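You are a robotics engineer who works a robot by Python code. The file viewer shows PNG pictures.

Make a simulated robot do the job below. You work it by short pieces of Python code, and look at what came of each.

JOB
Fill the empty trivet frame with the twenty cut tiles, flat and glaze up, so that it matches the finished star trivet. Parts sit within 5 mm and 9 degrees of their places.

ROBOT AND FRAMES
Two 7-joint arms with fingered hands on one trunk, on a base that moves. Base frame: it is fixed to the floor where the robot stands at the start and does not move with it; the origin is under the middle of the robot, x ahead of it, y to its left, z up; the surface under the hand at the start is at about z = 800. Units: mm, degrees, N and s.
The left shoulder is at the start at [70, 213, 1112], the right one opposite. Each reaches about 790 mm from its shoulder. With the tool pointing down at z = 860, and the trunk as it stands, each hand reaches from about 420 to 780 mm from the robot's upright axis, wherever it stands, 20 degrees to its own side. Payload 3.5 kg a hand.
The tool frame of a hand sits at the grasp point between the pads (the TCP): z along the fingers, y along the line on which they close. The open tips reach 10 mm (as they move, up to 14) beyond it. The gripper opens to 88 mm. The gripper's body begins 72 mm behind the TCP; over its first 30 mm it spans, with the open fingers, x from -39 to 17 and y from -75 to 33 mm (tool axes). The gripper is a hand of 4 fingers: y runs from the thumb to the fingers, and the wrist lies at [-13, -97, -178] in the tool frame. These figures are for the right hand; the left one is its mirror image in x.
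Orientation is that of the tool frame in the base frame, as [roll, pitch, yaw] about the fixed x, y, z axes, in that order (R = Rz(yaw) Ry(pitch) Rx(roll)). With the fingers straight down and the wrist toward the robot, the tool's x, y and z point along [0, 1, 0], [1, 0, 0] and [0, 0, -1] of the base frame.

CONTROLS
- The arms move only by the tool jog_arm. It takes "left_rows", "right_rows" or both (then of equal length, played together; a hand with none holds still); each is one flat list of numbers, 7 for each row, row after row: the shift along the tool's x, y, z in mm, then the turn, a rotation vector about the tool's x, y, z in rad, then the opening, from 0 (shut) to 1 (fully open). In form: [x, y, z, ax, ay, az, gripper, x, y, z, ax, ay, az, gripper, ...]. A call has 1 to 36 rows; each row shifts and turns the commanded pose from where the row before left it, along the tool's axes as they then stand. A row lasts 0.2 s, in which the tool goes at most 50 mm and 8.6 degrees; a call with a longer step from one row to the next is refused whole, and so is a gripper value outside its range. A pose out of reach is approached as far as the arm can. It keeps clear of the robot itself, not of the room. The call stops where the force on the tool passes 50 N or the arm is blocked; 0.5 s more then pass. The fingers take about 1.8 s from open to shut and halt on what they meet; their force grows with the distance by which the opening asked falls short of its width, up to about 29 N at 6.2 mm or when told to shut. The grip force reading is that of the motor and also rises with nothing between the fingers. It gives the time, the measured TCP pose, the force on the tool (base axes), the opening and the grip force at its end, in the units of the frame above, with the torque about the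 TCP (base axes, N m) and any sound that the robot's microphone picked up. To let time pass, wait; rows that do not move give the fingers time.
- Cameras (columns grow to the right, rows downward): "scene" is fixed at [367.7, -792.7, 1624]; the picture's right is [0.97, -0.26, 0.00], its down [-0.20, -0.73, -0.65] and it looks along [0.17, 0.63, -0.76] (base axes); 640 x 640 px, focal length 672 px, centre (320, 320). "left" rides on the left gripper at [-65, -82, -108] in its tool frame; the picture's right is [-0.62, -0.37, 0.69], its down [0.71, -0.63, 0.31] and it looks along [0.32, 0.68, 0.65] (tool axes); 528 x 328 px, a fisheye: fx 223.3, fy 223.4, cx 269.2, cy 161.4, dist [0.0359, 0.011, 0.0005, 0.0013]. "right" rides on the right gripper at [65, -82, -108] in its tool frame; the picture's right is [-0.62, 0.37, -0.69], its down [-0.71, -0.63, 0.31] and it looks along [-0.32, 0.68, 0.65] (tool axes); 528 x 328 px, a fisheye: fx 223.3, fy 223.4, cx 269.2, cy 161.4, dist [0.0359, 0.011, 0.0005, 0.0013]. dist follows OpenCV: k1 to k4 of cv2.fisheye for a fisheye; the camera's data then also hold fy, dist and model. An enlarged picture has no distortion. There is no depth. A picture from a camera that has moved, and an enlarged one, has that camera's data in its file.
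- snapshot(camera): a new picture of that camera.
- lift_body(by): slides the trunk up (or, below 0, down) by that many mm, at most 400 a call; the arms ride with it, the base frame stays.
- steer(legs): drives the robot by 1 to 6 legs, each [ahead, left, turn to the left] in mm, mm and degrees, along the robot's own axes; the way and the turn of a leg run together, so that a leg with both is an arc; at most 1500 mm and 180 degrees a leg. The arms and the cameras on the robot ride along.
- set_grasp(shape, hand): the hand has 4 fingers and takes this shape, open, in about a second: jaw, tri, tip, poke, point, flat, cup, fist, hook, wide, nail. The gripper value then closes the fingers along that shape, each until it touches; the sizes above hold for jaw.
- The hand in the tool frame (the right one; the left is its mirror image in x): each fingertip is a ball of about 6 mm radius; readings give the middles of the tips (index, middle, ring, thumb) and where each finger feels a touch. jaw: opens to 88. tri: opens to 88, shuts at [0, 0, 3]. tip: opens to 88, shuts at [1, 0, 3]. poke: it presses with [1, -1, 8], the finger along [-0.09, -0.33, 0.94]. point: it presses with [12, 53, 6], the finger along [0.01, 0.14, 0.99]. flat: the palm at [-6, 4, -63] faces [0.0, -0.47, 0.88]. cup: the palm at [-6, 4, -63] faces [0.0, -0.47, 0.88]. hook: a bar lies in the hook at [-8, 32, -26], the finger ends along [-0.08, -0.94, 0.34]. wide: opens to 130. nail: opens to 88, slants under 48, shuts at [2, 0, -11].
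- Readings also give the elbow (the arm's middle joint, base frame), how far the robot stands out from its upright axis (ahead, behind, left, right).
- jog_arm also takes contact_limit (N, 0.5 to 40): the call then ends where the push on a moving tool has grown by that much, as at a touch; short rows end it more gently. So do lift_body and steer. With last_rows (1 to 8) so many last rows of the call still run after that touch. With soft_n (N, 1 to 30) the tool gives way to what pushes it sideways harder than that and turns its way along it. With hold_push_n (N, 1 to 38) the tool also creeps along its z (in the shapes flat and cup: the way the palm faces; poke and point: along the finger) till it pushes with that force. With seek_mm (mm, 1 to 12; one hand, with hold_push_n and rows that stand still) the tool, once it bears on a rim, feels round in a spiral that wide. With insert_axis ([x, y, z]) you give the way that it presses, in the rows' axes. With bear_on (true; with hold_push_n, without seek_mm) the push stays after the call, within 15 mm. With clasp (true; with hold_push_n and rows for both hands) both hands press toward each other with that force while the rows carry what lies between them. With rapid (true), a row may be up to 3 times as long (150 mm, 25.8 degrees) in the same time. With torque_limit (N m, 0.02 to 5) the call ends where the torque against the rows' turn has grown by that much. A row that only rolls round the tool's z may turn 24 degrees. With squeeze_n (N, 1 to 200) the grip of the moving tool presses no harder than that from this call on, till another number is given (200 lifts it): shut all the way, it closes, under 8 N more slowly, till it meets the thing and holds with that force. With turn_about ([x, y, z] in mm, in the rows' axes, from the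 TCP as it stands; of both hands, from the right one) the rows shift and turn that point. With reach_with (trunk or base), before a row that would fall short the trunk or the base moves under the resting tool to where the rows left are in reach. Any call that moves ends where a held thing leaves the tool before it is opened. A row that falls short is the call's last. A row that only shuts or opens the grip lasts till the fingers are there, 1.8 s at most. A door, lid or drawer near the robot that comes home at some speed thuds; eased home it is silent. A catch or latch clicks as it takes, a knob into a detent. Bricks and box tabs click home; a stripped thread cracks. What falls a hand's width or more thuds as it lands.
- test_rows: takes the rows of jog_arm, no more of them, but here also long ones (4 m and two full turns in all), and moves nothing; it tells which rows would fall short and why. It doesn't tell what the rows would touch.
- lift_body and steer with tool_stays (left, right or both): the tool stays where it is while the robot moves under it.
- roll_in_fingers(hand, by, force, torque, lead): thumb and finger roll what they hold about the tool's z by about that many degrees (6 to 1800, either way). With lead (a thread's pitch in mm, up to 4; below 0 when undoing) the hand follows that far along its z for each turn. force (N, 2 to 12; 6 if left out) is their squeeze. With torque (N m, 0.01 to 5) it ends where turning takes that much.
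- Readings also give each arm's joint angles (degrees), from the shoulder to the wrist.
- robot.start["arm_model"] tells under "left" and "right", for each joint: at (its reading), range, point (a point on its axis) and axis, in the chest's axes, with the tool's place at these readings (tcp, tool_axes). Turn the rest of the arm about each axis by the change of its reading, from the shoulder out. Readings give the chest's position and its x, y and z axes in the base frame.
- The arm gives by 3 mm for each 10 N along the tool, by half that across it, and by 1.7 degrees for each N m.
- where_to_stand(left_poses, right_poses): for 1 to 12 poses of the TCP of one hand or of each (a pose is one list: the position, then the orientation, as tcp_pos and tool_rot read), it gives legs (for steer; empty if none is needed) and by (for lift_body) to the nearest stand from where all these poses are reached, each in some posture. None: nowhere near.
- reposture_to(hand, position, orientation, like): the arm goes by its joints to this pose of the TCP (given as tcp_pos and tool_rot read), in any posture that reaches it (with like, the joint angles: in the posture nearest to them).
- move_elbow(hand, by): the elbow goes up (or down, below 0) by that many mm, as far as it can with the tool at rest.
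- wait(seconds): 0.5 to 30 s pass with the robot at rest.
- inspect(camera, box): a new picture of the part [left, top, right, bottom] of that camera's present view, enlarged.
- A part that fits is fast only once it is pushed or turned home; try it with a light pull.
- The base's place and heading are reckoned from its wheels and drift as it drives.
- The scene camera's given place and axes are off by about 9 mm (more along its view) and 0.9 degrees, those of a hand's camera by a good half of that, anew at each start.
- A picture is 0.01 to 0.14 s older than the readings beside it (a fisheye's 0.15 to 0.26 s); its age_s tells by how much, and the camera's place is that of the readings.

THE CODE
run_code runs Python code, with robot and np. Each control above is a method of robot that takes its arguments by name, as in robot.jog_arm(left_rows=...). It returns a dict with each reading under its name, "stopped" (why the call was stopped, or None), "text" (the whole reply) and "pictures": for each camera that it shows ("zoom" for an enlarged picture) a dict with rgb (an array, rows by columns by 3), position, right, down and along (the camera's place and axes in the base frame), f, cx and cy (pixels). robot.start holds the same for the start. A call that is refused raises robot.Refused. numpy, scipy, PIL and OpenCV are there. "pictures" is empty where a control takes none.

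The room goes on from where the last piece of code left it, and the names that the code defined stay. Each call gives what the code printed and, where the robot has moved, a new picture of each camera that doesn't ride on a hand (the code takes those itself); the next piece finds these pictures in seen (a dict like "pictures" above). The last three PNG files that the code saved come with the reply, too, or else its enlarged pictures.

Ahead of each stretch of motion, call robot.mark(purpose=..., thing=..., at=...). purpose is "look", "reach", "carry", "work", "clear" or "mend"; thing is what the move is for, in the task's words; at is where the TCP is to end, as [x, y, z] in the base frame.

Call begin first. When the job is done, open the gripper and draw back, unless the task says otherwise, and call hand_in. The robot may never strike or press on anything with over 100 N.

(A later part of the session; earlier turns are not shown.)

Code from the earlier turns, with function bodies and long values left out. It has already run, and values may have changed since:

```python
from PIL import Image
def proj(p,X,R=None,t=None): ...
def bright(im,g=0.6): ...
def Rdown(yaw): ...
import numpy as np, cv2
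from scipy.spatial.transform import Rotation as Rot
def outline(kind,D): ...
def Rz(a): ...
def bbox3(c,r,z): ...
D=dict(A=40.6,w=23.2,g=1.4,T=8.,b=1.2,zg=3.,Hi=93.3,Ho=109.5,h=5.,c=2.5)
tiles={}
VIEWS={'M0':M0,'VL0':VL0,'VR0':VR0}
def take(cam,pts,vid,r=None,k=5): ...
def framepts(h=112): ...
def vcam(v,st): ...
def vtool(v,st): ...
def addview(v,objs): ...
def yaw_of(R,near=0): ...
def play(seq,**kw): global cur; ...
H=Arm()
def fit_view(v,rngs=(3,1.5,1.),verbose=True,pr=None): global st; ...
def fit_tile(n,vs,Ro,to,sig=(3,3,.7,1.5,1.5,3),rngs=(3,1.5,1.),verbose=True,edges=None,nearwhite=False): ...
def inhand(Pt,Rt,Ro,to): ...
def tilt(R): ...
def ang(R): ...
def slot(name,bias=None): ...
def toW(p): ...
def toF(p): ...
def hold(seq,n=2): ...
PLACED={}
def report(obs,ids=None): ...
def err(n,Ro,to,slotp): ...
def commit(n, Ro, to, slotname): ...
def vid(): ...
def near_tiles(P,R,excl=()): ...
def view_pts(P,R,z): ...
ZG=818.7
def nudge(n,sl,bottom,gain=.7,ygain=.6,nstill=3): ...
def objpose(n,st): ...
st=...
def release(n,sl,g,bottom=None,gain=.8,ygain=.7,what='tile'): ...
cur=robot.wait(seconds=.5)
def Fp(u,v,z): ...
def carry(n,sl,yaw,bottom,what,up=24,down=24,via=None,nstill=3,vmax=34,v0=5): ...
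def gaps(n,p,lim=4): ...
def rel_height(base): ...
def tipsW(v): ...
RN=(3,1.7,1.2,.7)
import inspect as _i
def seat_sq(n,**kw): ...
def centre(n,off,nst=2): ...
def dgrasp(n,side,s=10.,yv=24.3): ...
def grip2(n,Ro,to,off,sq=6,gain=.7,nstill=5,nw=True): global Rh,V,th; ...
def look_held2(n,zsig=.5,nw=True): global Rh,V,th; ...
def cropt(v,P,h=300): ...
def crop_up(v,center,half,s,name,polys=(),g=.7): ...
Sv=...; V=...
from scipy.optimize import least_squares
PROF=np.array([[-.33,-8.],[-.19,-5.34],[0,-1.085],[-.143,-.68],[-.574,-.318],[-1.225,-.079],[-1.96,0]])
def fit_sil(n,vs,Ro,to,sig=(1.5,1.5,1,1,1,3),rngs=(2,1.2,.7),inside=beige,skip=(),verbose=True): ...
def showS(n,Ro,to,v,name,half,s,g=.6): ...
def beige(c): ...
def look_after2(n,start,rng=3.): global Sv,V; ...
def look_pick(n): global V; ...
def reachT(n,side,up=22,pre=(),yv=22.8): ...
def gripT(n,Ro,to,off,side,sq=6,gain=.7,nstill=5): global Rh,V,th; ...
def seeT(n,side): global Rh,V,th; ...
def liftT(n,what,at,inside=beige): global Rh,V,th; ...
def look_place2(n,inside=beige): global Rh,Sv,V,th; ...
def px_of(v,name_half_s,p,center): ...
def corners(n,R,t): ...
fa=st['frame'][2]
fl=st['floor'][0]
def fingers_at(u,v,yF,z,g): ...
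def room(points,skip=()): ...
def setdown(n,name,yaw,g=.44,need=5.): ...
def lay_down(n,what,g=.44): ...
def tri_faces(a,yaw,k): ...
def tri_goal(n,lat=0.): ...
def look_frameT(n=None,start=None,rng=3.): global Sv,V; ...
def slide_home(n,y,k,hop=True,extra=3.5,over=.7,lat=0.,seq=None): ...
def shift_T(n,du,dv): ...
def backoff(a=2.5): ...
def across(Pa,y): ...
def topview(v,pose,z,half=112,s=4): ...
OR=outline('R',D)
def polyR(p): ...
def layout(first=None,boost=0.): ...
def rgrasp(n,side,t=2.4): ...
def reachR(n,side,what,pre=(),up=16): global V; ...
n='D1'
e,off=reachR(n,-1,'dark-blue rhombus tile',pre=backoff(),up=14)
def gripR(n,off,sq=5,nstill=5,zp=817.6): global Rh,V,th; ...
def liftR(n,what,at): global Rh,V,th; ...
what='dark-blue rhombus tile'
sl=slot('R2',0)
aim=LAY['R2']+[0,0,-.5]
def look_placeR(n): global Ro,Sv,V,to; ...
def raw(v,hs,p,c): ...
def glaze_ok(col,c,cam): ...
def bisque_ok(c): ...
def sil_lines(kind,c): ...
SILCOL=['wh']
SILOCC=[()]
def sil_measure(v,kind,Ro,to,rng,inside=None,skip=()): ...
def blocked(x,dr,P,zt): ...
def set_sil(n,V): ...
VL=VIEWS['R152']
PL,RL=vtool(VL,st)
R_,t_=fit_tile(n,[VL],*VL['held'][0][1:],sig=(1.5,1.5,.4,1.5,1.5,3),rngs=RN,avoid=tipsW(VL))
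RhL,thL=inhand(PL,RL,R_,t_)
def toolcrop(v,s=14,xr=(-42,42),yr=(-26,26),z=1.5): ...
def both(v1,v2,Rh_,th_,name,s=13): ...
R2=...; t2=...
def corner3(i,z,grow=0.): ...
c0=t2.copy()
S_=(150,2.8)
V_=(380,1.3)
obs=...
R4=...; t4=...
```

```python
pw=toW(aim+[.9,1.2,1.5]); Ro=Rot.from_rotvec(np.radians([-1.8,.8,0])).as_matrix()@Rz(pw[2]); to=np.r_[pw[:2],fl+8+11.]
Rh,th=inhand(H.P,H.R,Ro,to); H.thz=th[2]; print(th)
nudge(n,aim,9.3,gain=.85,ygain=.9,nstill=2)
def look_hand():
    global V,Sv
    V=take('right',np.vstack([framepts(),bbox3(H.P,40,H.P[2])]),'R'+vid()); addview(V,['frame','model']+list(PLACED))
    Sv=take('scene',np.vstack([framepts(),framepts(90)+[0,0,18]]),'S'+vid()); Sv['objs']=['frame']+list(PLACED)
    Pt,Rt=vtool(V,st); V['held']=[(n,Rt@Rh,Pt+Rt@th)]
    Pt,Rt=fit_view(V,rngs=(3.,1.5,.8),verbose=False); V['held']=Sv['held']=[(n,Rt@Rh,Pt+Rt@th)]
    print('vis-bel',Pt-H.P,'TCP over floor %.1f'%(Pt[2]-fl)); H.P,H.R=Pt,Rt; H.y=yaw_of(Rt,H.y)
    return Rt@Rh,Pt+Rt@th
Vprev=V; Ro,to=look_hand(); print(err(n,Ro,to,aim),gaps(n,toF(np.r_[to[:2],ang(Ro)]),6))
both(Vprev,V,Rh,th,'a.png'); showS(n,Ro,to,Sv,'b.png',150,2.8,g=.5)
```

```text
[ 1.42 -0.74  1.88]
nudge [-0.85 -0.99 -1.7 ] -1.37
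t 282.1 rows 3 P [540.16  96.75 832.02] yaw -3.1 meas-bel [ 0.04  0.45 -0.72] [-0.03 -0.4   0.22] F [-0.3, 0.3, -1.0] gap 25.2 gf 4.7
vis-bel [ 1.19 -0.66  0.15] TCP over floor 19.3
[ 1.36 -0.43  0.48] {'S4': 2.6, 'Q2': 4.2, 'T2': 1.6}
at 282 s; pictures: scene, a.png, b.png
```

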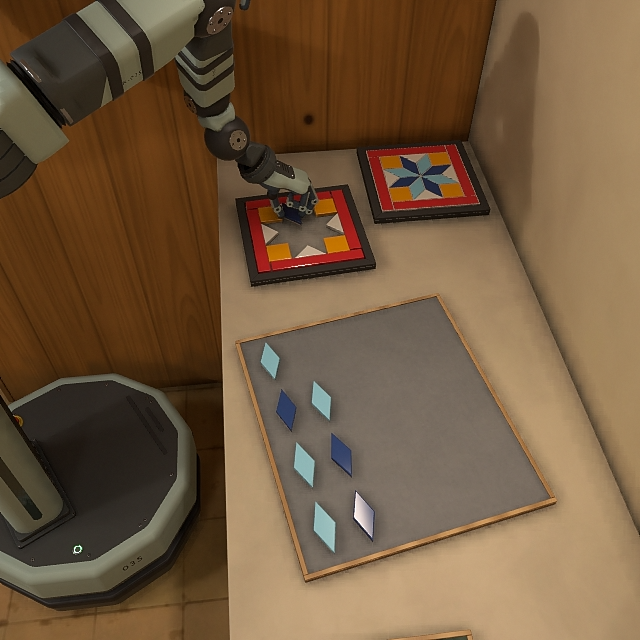

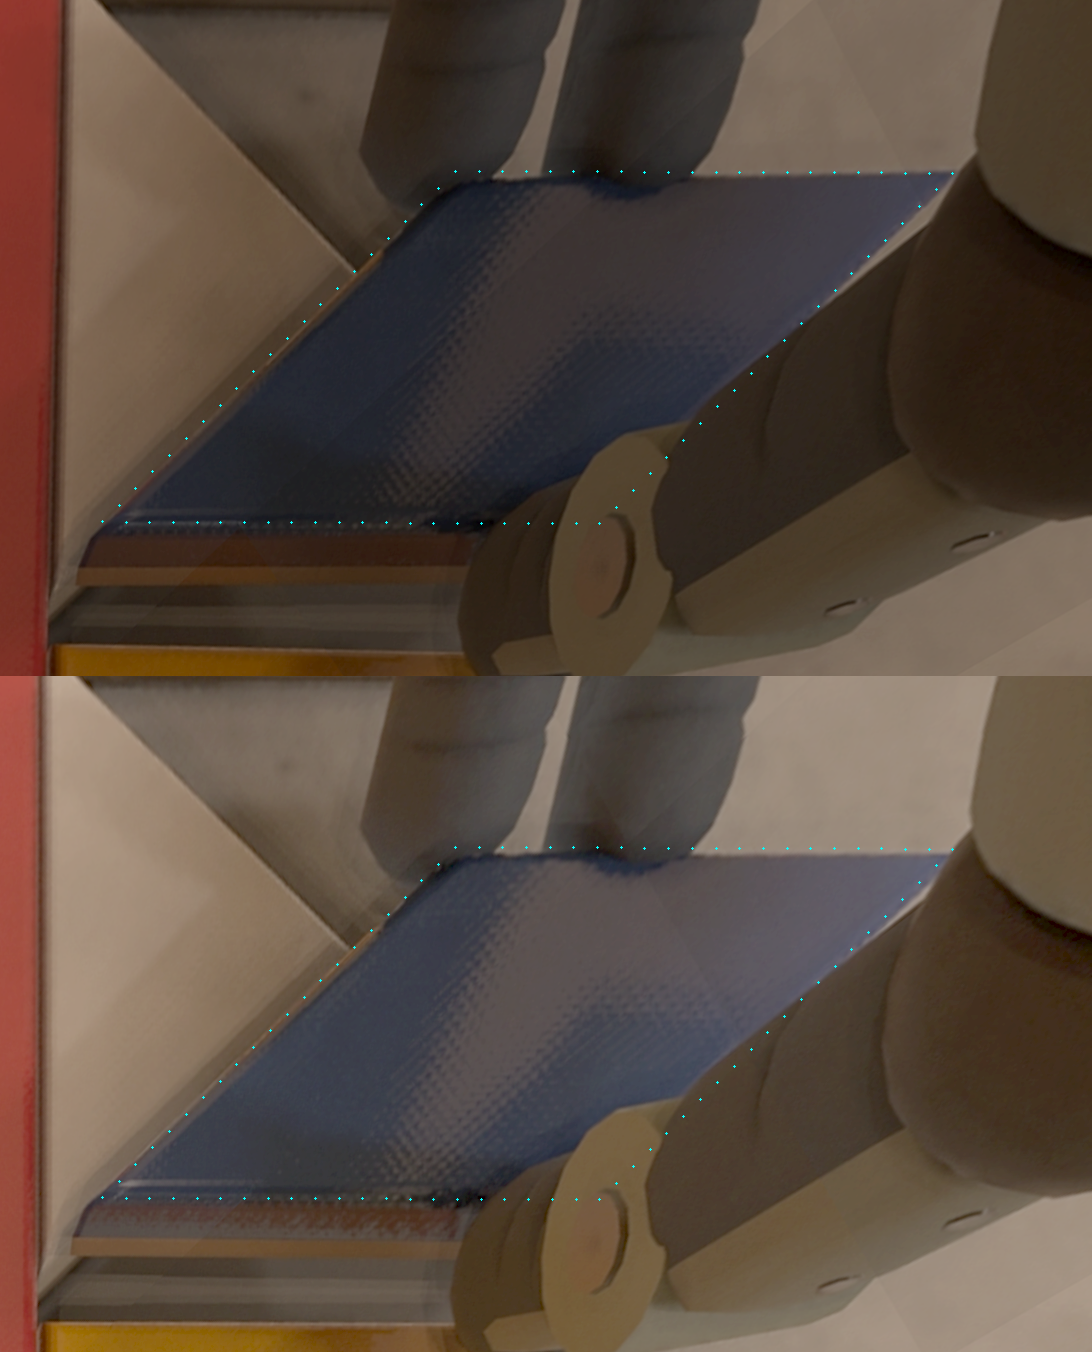

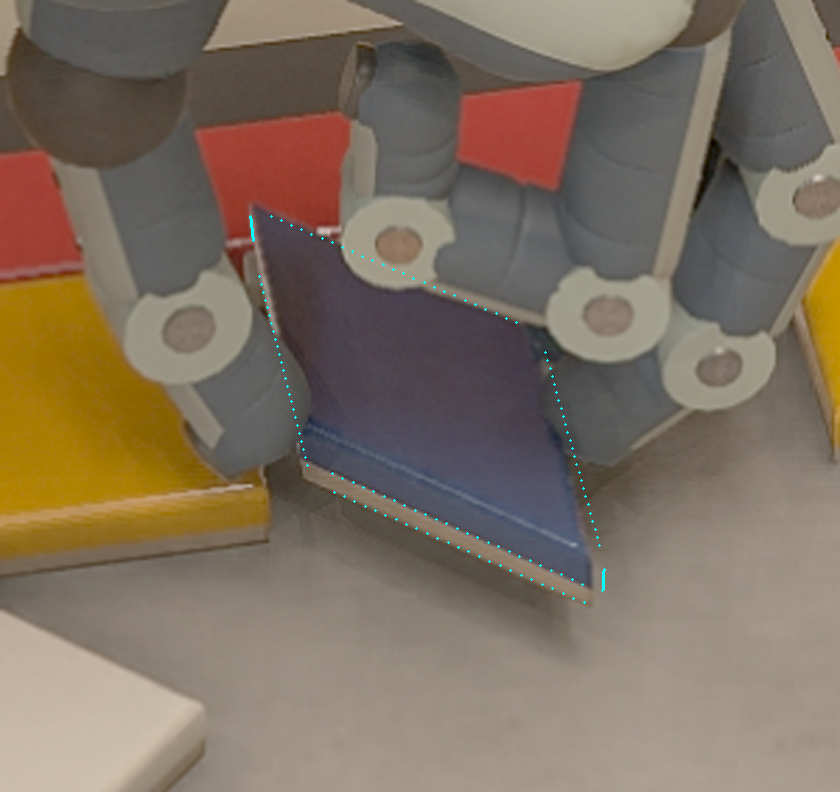

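```python
def overlay_all(v,center,half,s,name,items,g=.55):
    Rc,tc=vcam(v,st); u,w=proj(v,center,Rc,tc).astype(int); u0,w0=max(u-half,0),max(w-half,0)
    im=cv2.resize(bright(v['rgb'][w0:w+half,u0:u+half],g),None,fx=s,fy=s,interpolation=cv2.INTER_CUBIC)
    for it in items:
        m,R_,t_=(it,)+tuple(objpose(it,st)) if isinstance(it,str) else it; c=R_.T@(tc-t_)
        o=outline(tiles[m]['kind'],D); o=np.c_[o,np.zeros(len(o))]
        for p0,p1 in zip(o,np.roll(o,-1,0)):
            e=(p1-p0)/np.linalg.norm(p1-p0); nn=np.array([e[1],-e[0],0]); nn*=np.sign(nn@(p0+p1)); mm=np.cross(e,p0-c); mm*=np.sign(mm@nn)
            pts=PROF[:,:1]*nn+PROF[:,1:]*np.array([0,0,1.]); k=np.argmax(pts@mm)
            for q,col in([(pts[k],(0,255,255))] if k else [(pts[2],(0,255,255)),(pts[0],(255,255,0))]):
                for p in (proj(v,np.linspace(p0+q,p1+q,int(np.linalg.norm(p1-p0)/1.5))@R_.T+t_,Rc,tc)-[u0,w0]+.5)*s-.5: cv2.circle(im,(int(round(p[0])),int(round(p[1]))),1,col,-1)
    Image.fromarray(im).save(name)
print(st['v_'+V['id']]); report(V['obs'])
overlay_all(V,to,520,1.1,'a.png',list(PLACED)+[(n,Ro,to)]); overlay_all(Sv,Fp(0,0,fl+8),290,1.9,'b.png',list(PLACED)+[(n,Ro,to)])
```

```text
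[ 0.63 -1.24  0.15 -0.01 -0.05  0.02]
R154 frame [(4, 'f', 15, 0.04), (7, 'f', 35, 0.05)]
R154 model [(4, 'f', 4, 0.07), (7, 'f', 70, 0.0)]
R154 S1 [(0, 'n', 8, -0.03), (3, 'f', 37, 0.01)]
R154 S3 [(3, 'f', 41, -0.08)]
R154 S2 [(1, 'f', 3, -0.14), (2, 'n', 10, 0.08), (3, 'n', 23, -0.04)]
R154 S4 [(0, 'n', 10, -0.01), (1, 'f', 11, -0.03), (3, 'n', 66, -0.01)]
R154 Q1 [(0, 'f', 19, -0.47), (2, 'n', 4, -0.74), (3, 'f', 7, -0.01)]
R154 Q2 [(0, 'f', 18, -0.04), (3, 'f', 19, 0.03)]
R154 Q4 [(0, 'n', 18, -0.13), (2, 'f', 6, -0.61), (3, 'f', 15, -0.0)]
R154 T1 [(1, 'f', 20, -0.0)]
R154 T4 [(1, 'f', 6, -0.0)]
R154 T3 [(2, 'f', 18, 0.02)]
at 282 s; pictures: a.png, b.png
```

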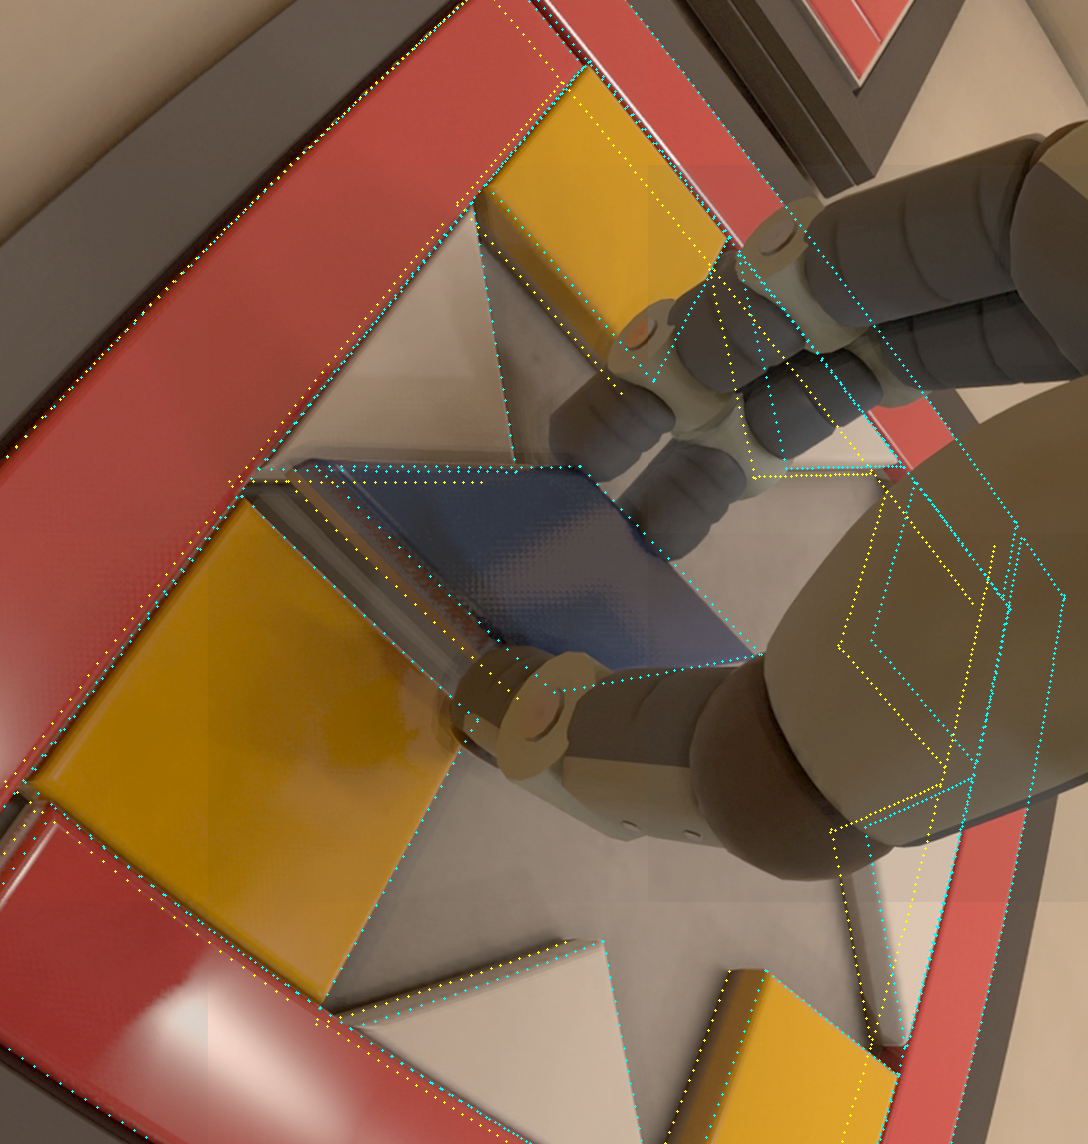

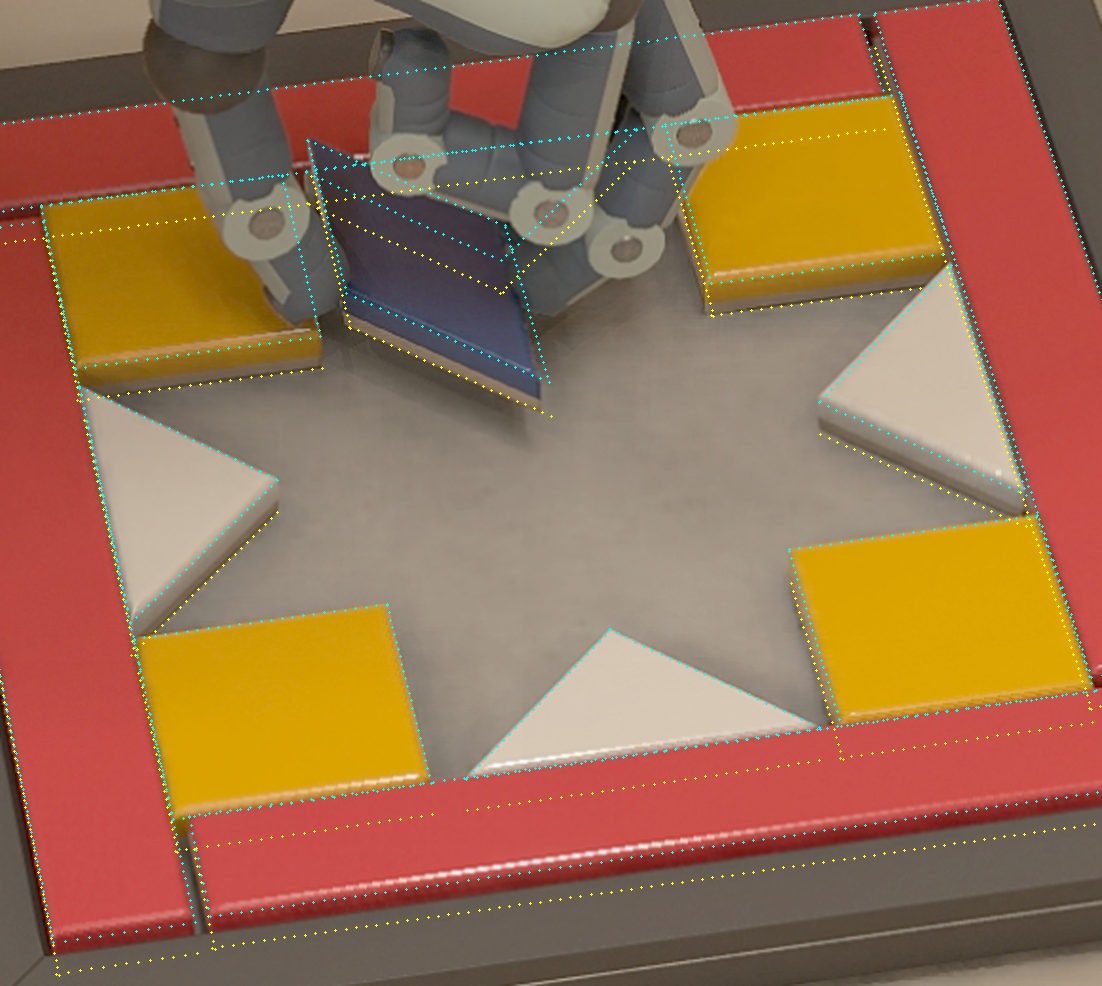

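```python
TS=take('scene',np.array([[x,y,816.] for x in(420,530) for y in(-510,-340,-160)]),'S'+vid())
acc={}; H.tips=[]; SILOCC[0]=[]
for k,v in list(VIEWS.items()):
    if not(v is TS or (k[0]=='R' and v.get('cam')=='right' and 'v_'+k in st and 'objs' in v)): continue
    for m in('D2','D3','D4','L1','L2','L3','L4'):
        if v is not TS and (m not in v['objs'] or np.linalg.norm(v['pivot'][:2]-st[m][:2])>110): continue
        SILCOL[0]=tiles[m]['col']; R_,t_=objpose(m,st); Rc,tc=vcam(v,st)
        try: ms=sil_measure(v,'R',R_,t_,1.)
        except Exception as e_: continue
        for j in set(a[0] for a in ms):
            q=[a for a in ms if a[0]==j]
            if len(q)>=10: acc.setdefault((v['cam'],SILCOL[0],q[0][1]),[]).append(np.median([((proj(v,R_@a[2]+t_,Rc,tc)-a[3])@a[4])*a[5] for a in q]))
    if v is not TS: v.pop('lg',None); v.pop('sm',None)
for k in sorted(acc): print(k,len(acc[k]),np.percentile(acc[k],[15,50,85]))
overlay_all(TS,np.r_[475,-335,816],330,1.6,'a.png',['D2','D3','L2','L3'],g=.7)
```

```text
('right', 'db', 'f') 19 [-0.12  0.1   0.17]
('right', 'db', 'g') 5 [0.04 0.08 0.12]
('right', 'db', 'n') 7 [-0.16 -0.08  0.06]
('right', 'lb', 'f') 13 [-0.06 -0.06  0.06]
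('right', 'lb', 'g') 3 [-0.31 -0.3  -0.3 ]
('right', 'lb', 'n') 3 [-0.24 -0.24 -0.2 ]
('scene', 'db', 'f') 8 [-0.12  0.    0.11]
('scene', 'db', 'g') 3 [0. 0. 0.]
('scene', 'db', 'n') 3 [-0.08  0.    0.08]
('scene', 'lb', 'f') 11 [-0.12 -0.11  0.  ]
('scene', 'lb', 'g') 4 [-0.44 -0.33 -0.17]
at 282 s; pictures: a.png
```

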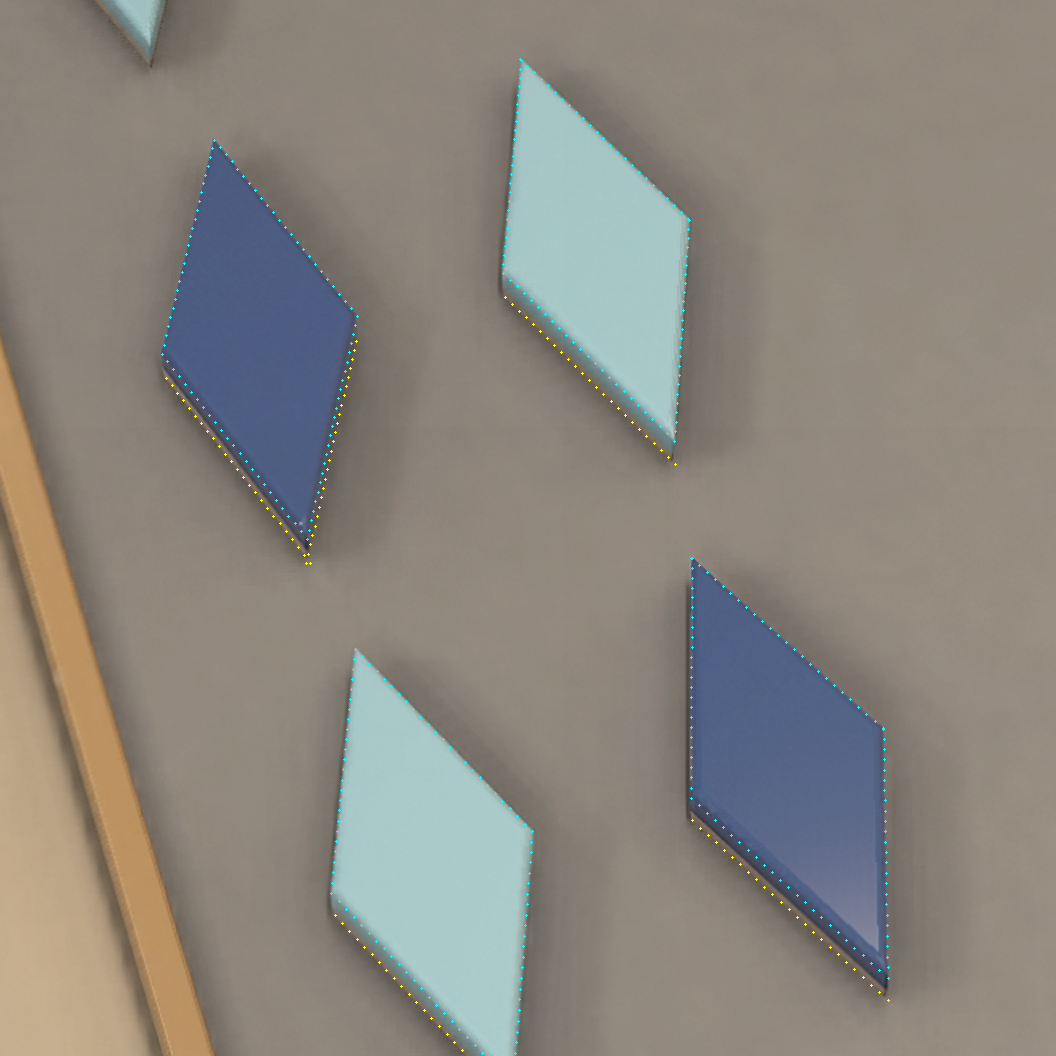

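```python
set_sil(n,V)
for vs,sg in(([V,Sv],(1.2,1.2,.6,2.5,2.5,2.5)),([V],(1.2,1.2,.3,1,1,2.5)),([Sv],(1.2,1.2,.3,1,1,2.5))):
    R3,t3=fit_sil(n,vs,Ro,to,sig=sg,rngs=(1.6,1.,.7))
    print('   ',err(n,R3,t3,aim),'bottom %.2f'%(t3[2]-8-fl),tilt(R3),inhand(H.P,H.R,R3,t3)[1],'%.1f'%((ang(R3)-H.y)%360),gaps(n,toF(np.r_[t3[:2],ang(R3)]),6))
R3,t3=fit_sil(n,[V,Sv],Ro,to,sig=(1.2,1.2,.6,2.5,2.5,2.5),rngs=(1.6,1.,.7),verbose=False)
showS(n,R3,t3,V,'a.png',330,1.6,g=.5); showS(n,R3,t3,Sv,'b.png',110,4.5,g=.5)
```

```text
sil dx [-0.45  0.37  0.15 -0.88 -0.22 -1.58] sd [0.15 0.19 0.22 0.59 1.   0.33] [('right', [(0, 'n', 17, 0.0), (2, 'f', 11, 0.17), (3, 'f', 20, 0.22), (5, 'v', 2, -0.08)]), ('scene', [(1, 'n', 21, -0.01), (2, 'f', 10, -0.01), (3, 'f', 14, 0.0), (4, 'v', 3, 0.24), (5, 'v', 2, -0.07), (6, 'g', 21, 0.0)])]
    [ 0.9  -0.08 -1.09] bottom 9.60 [-2.76  0.21] [ 1.76 -1.2   1.72] 110.7 {'S4': 1.9, 'Q2': 3.6, 'T2': 0.9}
sil dx [-0.36  0.22 -0.01 -0.12 -0.03 -1.26] sd [0.23 0.27 0.29 0.73 0.93 0.47] [('right', [(0, 'n', 17, -0.01), (1, 'f', 11, 0.26), (2, 'f', 10, -0.02), (3, 'f', 20, 0.02)])]
    [ 0.99 -0.22 -0.78] bottom 9.43 [-1.99  0.38] [ 1.62 -1.11  1.88] 111.0 {'S4': 2.2, 'Q2': 3.8, 'T2': 1.1}
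sil dx [-0.53  0.65  0.03 -0.45 -0.11 -1.04] sd [0.31 0.44 0.29 0.74 0.84 0.8 ] [('scene', [(1, 'n', 21, -0.02), (2, 'f', 10, 0.04), (3, 'f', 12, 0.11), (4, 'v', 2, 0.72), (5, 'v', 2, 0.01), (6, 'g', 21, 0.01)])]
    [ 0.8   0.2  -0.56] bottom 9.48 [-2.32  0.3 ] [ 2.04 -1.3   1.84] 111.2 {'S4': 1.8, 'Q2': 3.6, 'T2': 1.0}
at 282 s; pictures: a.png, b.png
```

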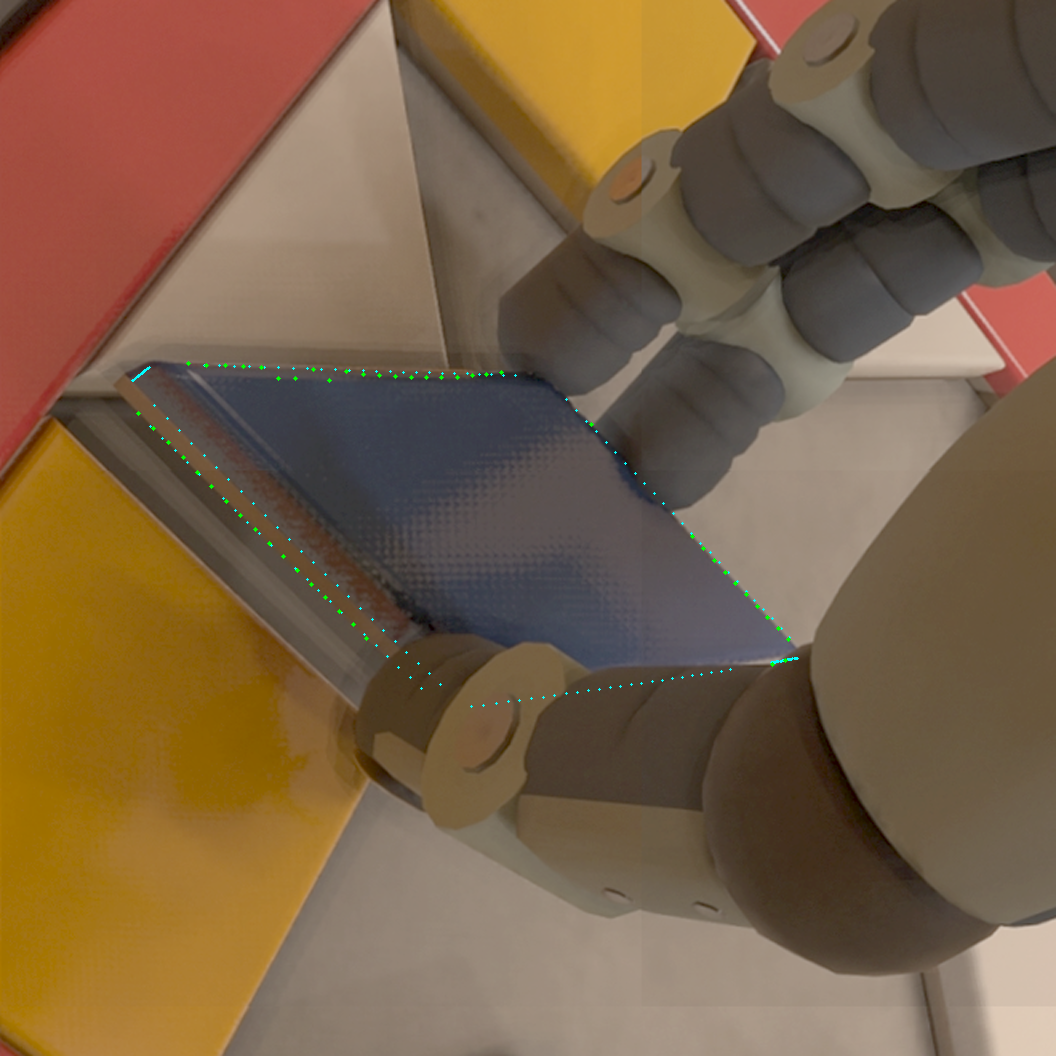

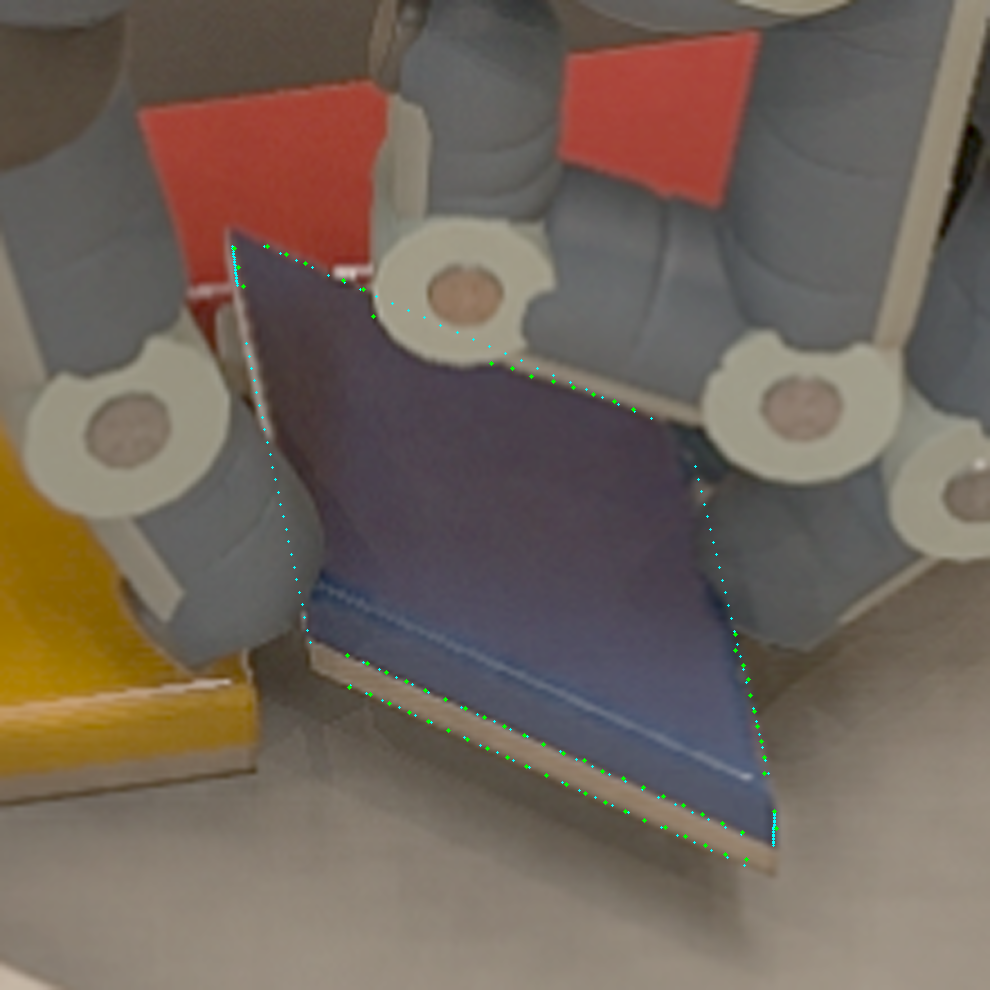

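```python
def look_placeR(n,tl=2.):
    global Rh,th,Ro,to
    Ro,to=look_hand(); set_sil(n,V)
    Ro,to=fit_sil(n,[V,Sv],Ro,to,sig=(1.2,1.2,.5,tl,tl,2.5),rngs=(2,1.4,1.,.7)); Rh,th=inhand(H.P,H.R,Ro,to); H.thz=th[2]
    gp=gaps(n,toF(np.r_[to[:2],ang(Ro)]),6); e=err(n,Ro,to,aim); b=to[2]-8-fl
    print(' err',e,'bottom %.2f'%b,'tilt',tilt(Ro),'in hand',th,'turn %.1f'%((ang(Ro)-H.y)%360),gp)
    showS(n,Ro,to,V,'a.png',330,1.5,g=.5); showS(n,Ro,to,Sv,'b.png',130,3.4,g=.5)
    return e,b,gp
def dropR(n,what,g=.42):
    global Ro,to
    start=toF(np.r_[to[:2],ang(Ro)]); release(n,sl,g,None,what=what); H.start=start
    Ro,to=look_afterR(n,start)
def look_afterR(n,start,rng=2.5):
    global V,Sv
    V=take('right',np.vstack([framepts(),bbox3(H.P,40,H.P[2])]),'R'+vid()); addview(V,['frame','model']+[m for m in PLACED if m!=n])
    pw=toW(start); Ro,to=Rz(pw[2]),np.r_[pw[:2],fl+8]; V['held']=[(n,Ro,to)]
    Pt,Rt=fit_view(V,rngs=(2.5,1.2,.8),verbose=False); print('hand vis-bel',Pt-H.P); H.P,H.R=Pt,Rt; H.y=yaw_of(Rt,H.y)
    Sv=take('scene',np.vstack([framepts(),framepts(90)+[0,0,14]]),'S'+vid()); Sv['objs']=['frame']+[m for m in PLACED if m!=n]; Sv['held']=V['held']; set_sil(n,V)
    R3,t3=fit_sil(n,[V,Sv],Ro,to,sig=(2,2,.05,.05,.05,4),rngs=(rng,1.6,1.,.7))
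    print(' FLAT fit: err',err(n,R3,t3,sl),'gaps',gaps(n,toF(np.r_[t3[:2],ang(R3)]),6),'shift on release',err(n,R3,t3,start),'hand yaw %.0f'%H.y)
    showS(n,R3,t3,V,'a.png',330,1.5,g=.5); showS(n,R3,t3,Sv,'b.png',130,3.4,g=.5)
    return R3,t3
Rh,th=inhand(H.P,H.R,R3,t3)
nudge(n,aim,9.2,gain=1.,ygain=.7,nstill=2); e,b,gp=look_placeR(n)
if min(gp.values())>=1.4 and np.abs(e[:2]).max()<1. and abs(e[2])<1.3: dropR(n,what)
```

```text
nudge [-0.85  0.15 -0.41] 0.75
t 282.8 rows 3 P [540.5   96.23 831.76] yaw -2.0 meas-bel [-1.8   0.07 -0.56] [-0.28  0.44 -0.17] F [0.1, -0.1, 0.2] gap 25.2 gf 4.6
vis-bel [-0.58  0.54 -0.82] TCP over floor 18.1
sil dx [ 0.09  0.22 -0.03  0.71  0.07  0.71] sd [0.17 0.2  0.23 0.63 0.98 0.38] [('right', [(0, 'n', 17, 0.02), (1, 'f', 9, 0.16), (2, 'f', 11, 0.15), (3, 'f', 20, 0.48)]), ('scene', [(1, 'n', 21, -0.01), (2, 'f', 10, -0.11), (3, 'f', 11, 0.05), (4, 'v', 2, 0.99), (5, 'v', 2, -0.01), (6, 'g', 21, 0.0)])]
 err [-0.52  0.73  0.19] bottom 8.35 tilt [-2.44  0.95] in hand [ 1.99 -1.12  1.75] turn 111.4 {'S4': 1.4, 'Q2': 2.3, 'T2': 2.0}
t 284.4 rows 2 P [539.92  96.77 830.94] yaw -2.2 meas-bel [-1.22 -0.57  0.46] [0.13 0.01 0.03] F [-0.2, 0.2, 0.0] gap 36.8 gf 0.1
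touch None []
hand vis-bel [ 0.29 -0.25  0.25]
sil dx [-0.95 -0.78 -0.    0.    0.    0.79] sd [0.15 0.19 0.05 0.05 0.05 0.29] [('right', [(1, 'f', 15, 0.29), (2, 'f', 21, -0.04), (3, 'f', 21, 0.14)]), ('scene', [(1, 'n', 21, -0.14), (2, 'f', 21, 0.2), (3, 'f', 21, 0.0), (5, 'v', 2, -0.11), (6, 'g', 21, 0.16)])]
 FLAT fit: err [-2.16  0.87  0.41] gaps {'S4': 2.4, 'Q2': 1.1, 'T2': 3.3} shift on release [-0.91 -0.83  0.79] hand yaw -2
at 284 s; pictures: scene, a.png, b.png
```

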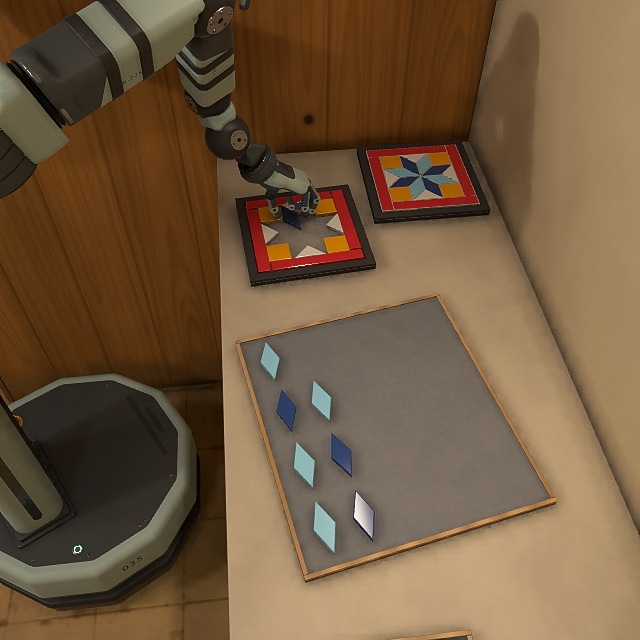

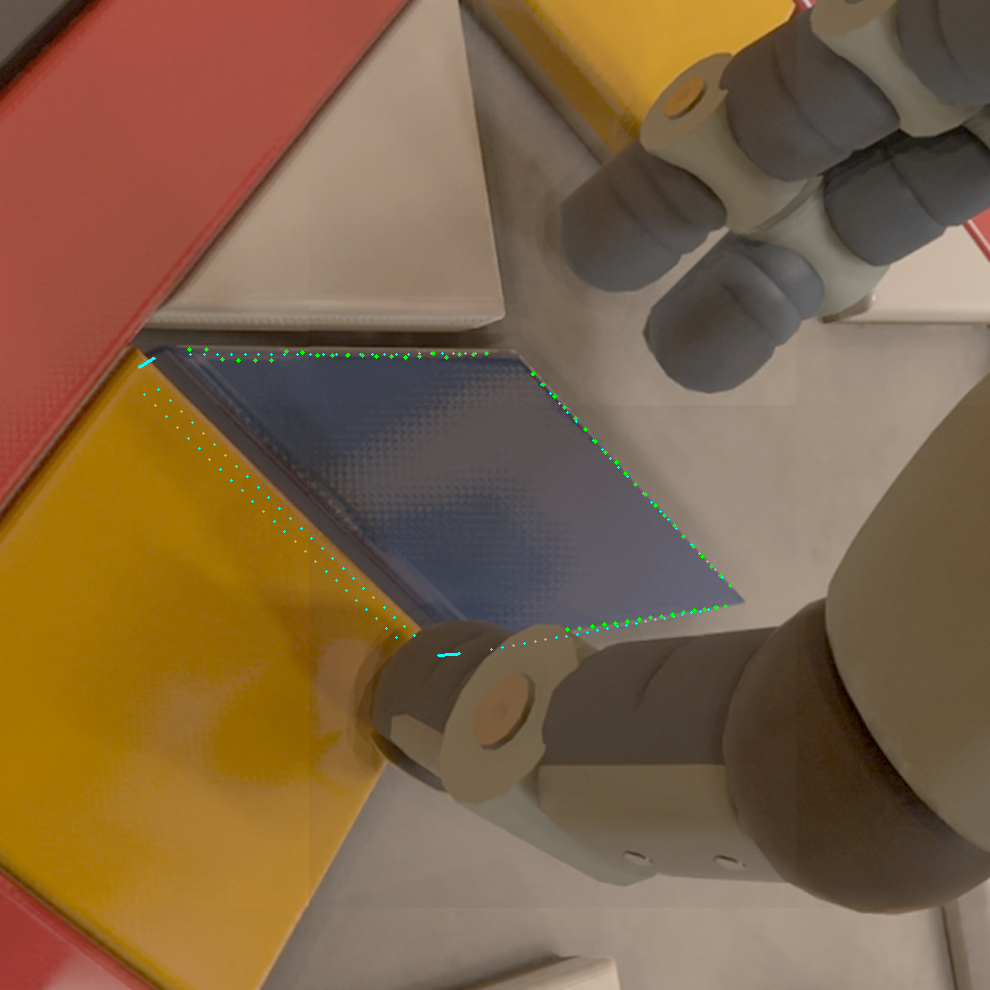

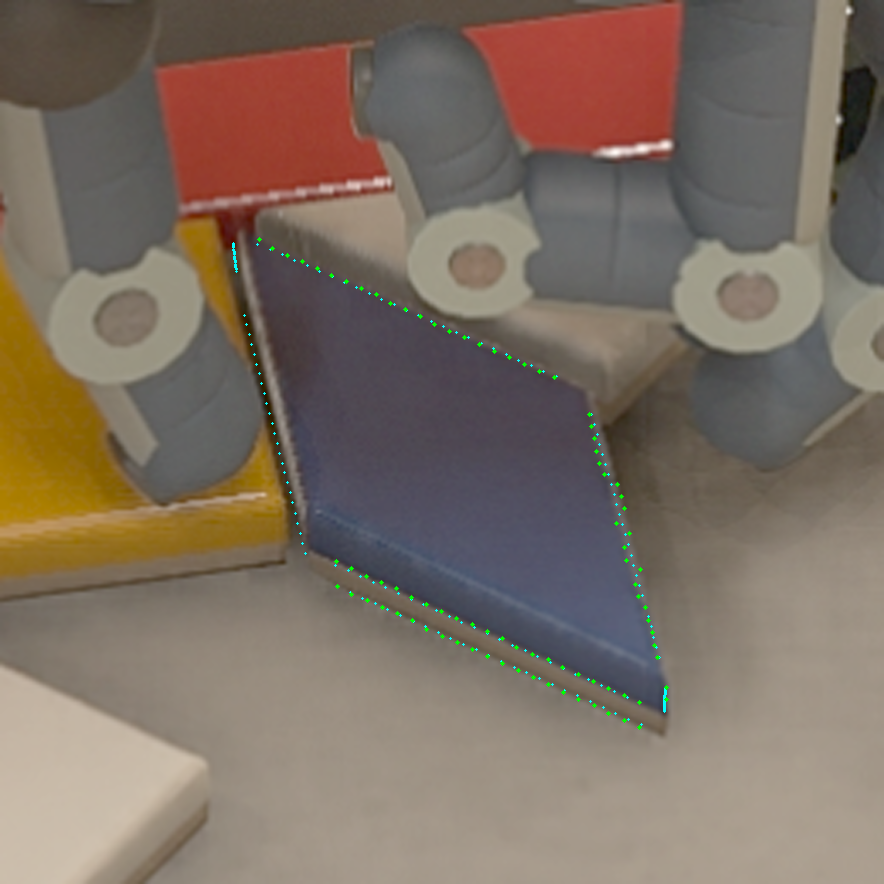

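```python
src=_i.getsource(sil_measure).replace("if ok: out.append((j,typ,x,q,nn,mmpx)); break","if ok: out.append((j,typ,x,q+nn*(.22/mmpx if colr=='db' and typ in 'fv' else 0),nn,mmpx)); break"); exec(src)
Ro,to=fit_sil(n,[V,Sv],Ro,to,sig=(2,2,.05,.05,.05,4),rngs=(1.,.7)); print(err(n,Ro,to,sl)); commit(n,Ro,to,'R2')
SHIFT=[('D1',-1,np.array([-.8,-.9,.8]))]
LAY=layout()
for k,p in LAY.items(): print(k,p-slot(k,0),gaps('L1',p))
def shiftW(side,yaw):
    """expected slip at release, in frame axes"""
    s=np.mean([a[2]*([1,1,1] if a[1]==side else [-1,1,-1]) for a in SHIFT],0)*len(SHIFT)/(len(SHIFT)+1.)
    return np.r_[(Rz(-fa)@Rdown(yaw)@np.r_[s[:2],0])[:2],s[2]]
def bringR(n,side,name,pyaw,what,pre=None,up=16):
    global aim,sl,off
    sl=slot(name,0); aim=LAY[name]-shiftW(side,pyaw); H.side=side
    res_=reachR(n,side,what,pre=[(H.P+[0,0,4],H.R,H.g)] if pre is None else pre,up=up)
    if res_ is None: return False
    e,off=res_
    if cur['stopped'] or np.abs(e[:2]-off).max()>3.2 or not 817.3<H.P[2]<822.5: print('CHECK the pick'); showS(n,*objpose(n,st),V,'a.png',400,1.3); return False
    if abs(e[0]-off[0])>1.8:
        G,R,yaw=H.goal; r=play(hold([(np.r_[H.P[:2]+(G[:2]-H.P[:2])*.8,ZG+.3],R,H.g)],2))
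        Vv=take('right',view_pts(H.P,H.R,816),'R'+vid()); addview(Vv,near_tiles(H.P,H.R)); Pt,Rt=fit_view(Vv,rngs=(2.5,1.5,.8),verbose=False); H.P,H.R=Pt,Rt; H.y=yaw_of(Rt,H.y); print('tile in tool',inhand(Pt,Rt,*objpose(n,st))[1])
    if not gripR(n,off): print('STOP at the grip'); return False
    if not liftR(n,what,np.r_[toW(aim)[:2],831]): print('STOP after the lift'); return False
    r=carry(n,aim,pyaw,rel_height(8)+1.0,what,up=15,down=20,vmax=32)
    if not r or r['stopped']: print('STOP in the carry'); return False
    H.last=look_placeR(n); return True
n='D3'; print(bringR(n,-1,'R6',-2,what))
```

```text
sil dx [ 0.49 -0.27 -0.   -0.    0.   -0.63] sd [0.14 0.18 0.05 0.05 0.05 0.23] [('right', [(1, 'f', 15, 0.04), (2, 'f', 21, -0.01), (3, 'f', 21, 0.01), (4, 'v', 1, -0.7)]), ('scene', [(1, 'n', 21, -0.17), (2, 'f', 21, 0.08), (3, 'f', 20, 0.04), (4, 'v', 2, 0.34), (5, 'v', 2, -0.16), (6, 'g', 21, 0.14)])]
[-1.66  0.63 -0.23]
least gap 1.54
R0 [ 0.41  0.97 -0.12] {'S1': 2.8, 'Q1': 2.4, 'T4': 1.9}
R1 [-0.48  0.89 -0.23] {'S4': 2.4, 'T2': 2.0, 'D1': 2.4}
R3 [-1.24 -0.28 -0.24] {'S2': 2.0, 'Q2': 3.4, 'T3': 2.0, 'D1': 1.5}
R4 [-0.93 -1.04 -0.22] {'S2': 2.2, 'Q4': 2.3, 'T3': 2.5, 'D1': 3.8}
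R5 [-0.06 -1.06 -0.22] {'S3': 2.1, 'Q4': 3.3, 'T1': 2.7}
R6 [ 0.85 -0.73 -0.09] {'S3': 2.5, 'Q3': 2.5, 'T1': 2.1, 'D1': 3.9}
R7 [ 0.95 -0.03 -0.12] {'S1': 2.3, 'Q3': 3.3, 'T4': 2.2}
t 289.4 rows 24 P [ 501.28 -382.72  819.6 ] yaw -15.1 meas-bel [ 0.42  0.12 -1.9 ] [0.37 0.21 0.08] F [-0.4, -0.2, -0.1] gap 37.7 gf 0.1
touch [None, [-10.7, 23.2, 9.9], None, [3.6, -29.0, 9.8]]
R161 352 mad 0.06 out 0.00
view R161 [ 0.14 -0.63  0.69 -0.01  0.04  0.11] sd [0.05 0.09 0.11 0.07 0.11 0.03] {'D2': 76, 'L3': 75, 'L4': 50, 'L2': 76, 'D3': 75}
vis-bel [-0.21 -1.55 -0.67]
tile in tool [ 3.95 -0.97  2.15] wanted [ 2.4 -0.8] z 818.929631331714
t 291.7 rows 6 P [ 501.22 -383.19  817.6 ] yaw -15.1 meas-bel [-1.22  0.19 -0.5 ] [ 0.14 -0.24  0.18] F [-1.1, 0.7, 3.6] gap 22.4 gf 4.8
tips [[7.5, 14.9, 2.8], [-7.1, 14.7, 2.7], [-20.7, -5.5, -53.4], [0.6, -21.0, 3.2]] touch [[7.1, 11.2, 2.9], [-7.3, 10.5, 3.4], None, [1.0, -19.6, 6.4]] Fmean [-0.9, 0.63, 3.47]
vis-bel [-0.5   0.7   0.73] points 283
tile D3 dx [-2.79  0.58 -0.03  0.21  0.07  1.2 ] sd [0.11 0.17 0.15 0.36 0.48 0.22] [[(0, 20, 0.02), (1, 14, 0.05), (2, 10, 0.04), (3, 24, 0.01)]]
moved [-2.79  0.58] 1.20
IN HAND [ 2.16 -3.04  1.56] turn 113.51
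t 293.2 rows 7 P [ 501.22 -383.19  828.6 ] yaw -15.1 meas-bel [-0.22  0.89 -1.4 ] [ 0.21 -0.37  0.18] F [-0.5, 0.6, -0.7] gap 22.5 gf 4.9
[[7.5, 14.9, 2.8], [-7.1, 14.7, 2.7], [-21.1, -5.9, -53.2], [0.6, -21.0, 3.2]] [[8.6, 10.7, 3.2], [-7.0, 11.2, 2.9], None, [-0.8, -16.1, 3.8]]
vis-bel [ 0.52  1.31 -1.42]
tile D3 dx [ 0.25 -0.02 -0.05  0.37  0.16  0.04] sd [0.21 0.25 0.37 0.6  1.13 0.29] [[(0, 20, 0.0), (1, 13, 0.01), (2, 11, 0.0), (3, 25, -0.01)]]
IN HAND [ 2.2  -2.79  1.61] turn 113.55 tilt [0.6  0.02] clear 8.8
t 297.5 rows 21 P [568.7   24.63 832.74] yaw -4.4 meas-bel [ 3.   -0.93 -2.54] [-0.39  0.13 -0.16] F [-0.5, -0.1, 0.0] gap 22.6 gf 5.1
touch [[5.9, 10.5, 3.2], [-7.4, 10.9, 3.3], None, [-1.2, -16.4, 1.2]] q [109.3, 13.1, 24.1, 104.1, 41.0, 28.3, 22.6] elbow [436.3, -74.7, 1275.3]
vis-bel [ 3.6  -0.86 -2.5 ] TCP over floor 17.4
sil dx [-0.09  0.21  0.45 -2.06  0.26 -0.39] sd [0.2  0.17 0.23 0.71 1.03 0.44] [('right', [(0, 'n', 18, -0.07), (1, 'f', 11, -0.21), (2, 'f', 10, -0.06), (3, 'f', 20, 0.34), (4, 'v', 2, -0.04), (6, 'g', 14, 0.01)]), ('scene', [(1, 'n', 21, -0.01), (2, 'f', 7, -0.76), (3, 'f', 13, -0.12), (4, 'v', 3, 0.46), (5, 'v', 1, -0.88), (6, 'g', 21, 0.01)])]
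 err [ 3.54 -0.49 -0.44] bottom 8.24 tilt [-2.04  0.81] in hand [ 2.4  -2.9   1.15] turn 113.2 {'S3': 2.2, 'Q3': -1.6, 'T1': 4.4}
True
at 298 s; pictures: scene, c.png, a.png, b.png
```

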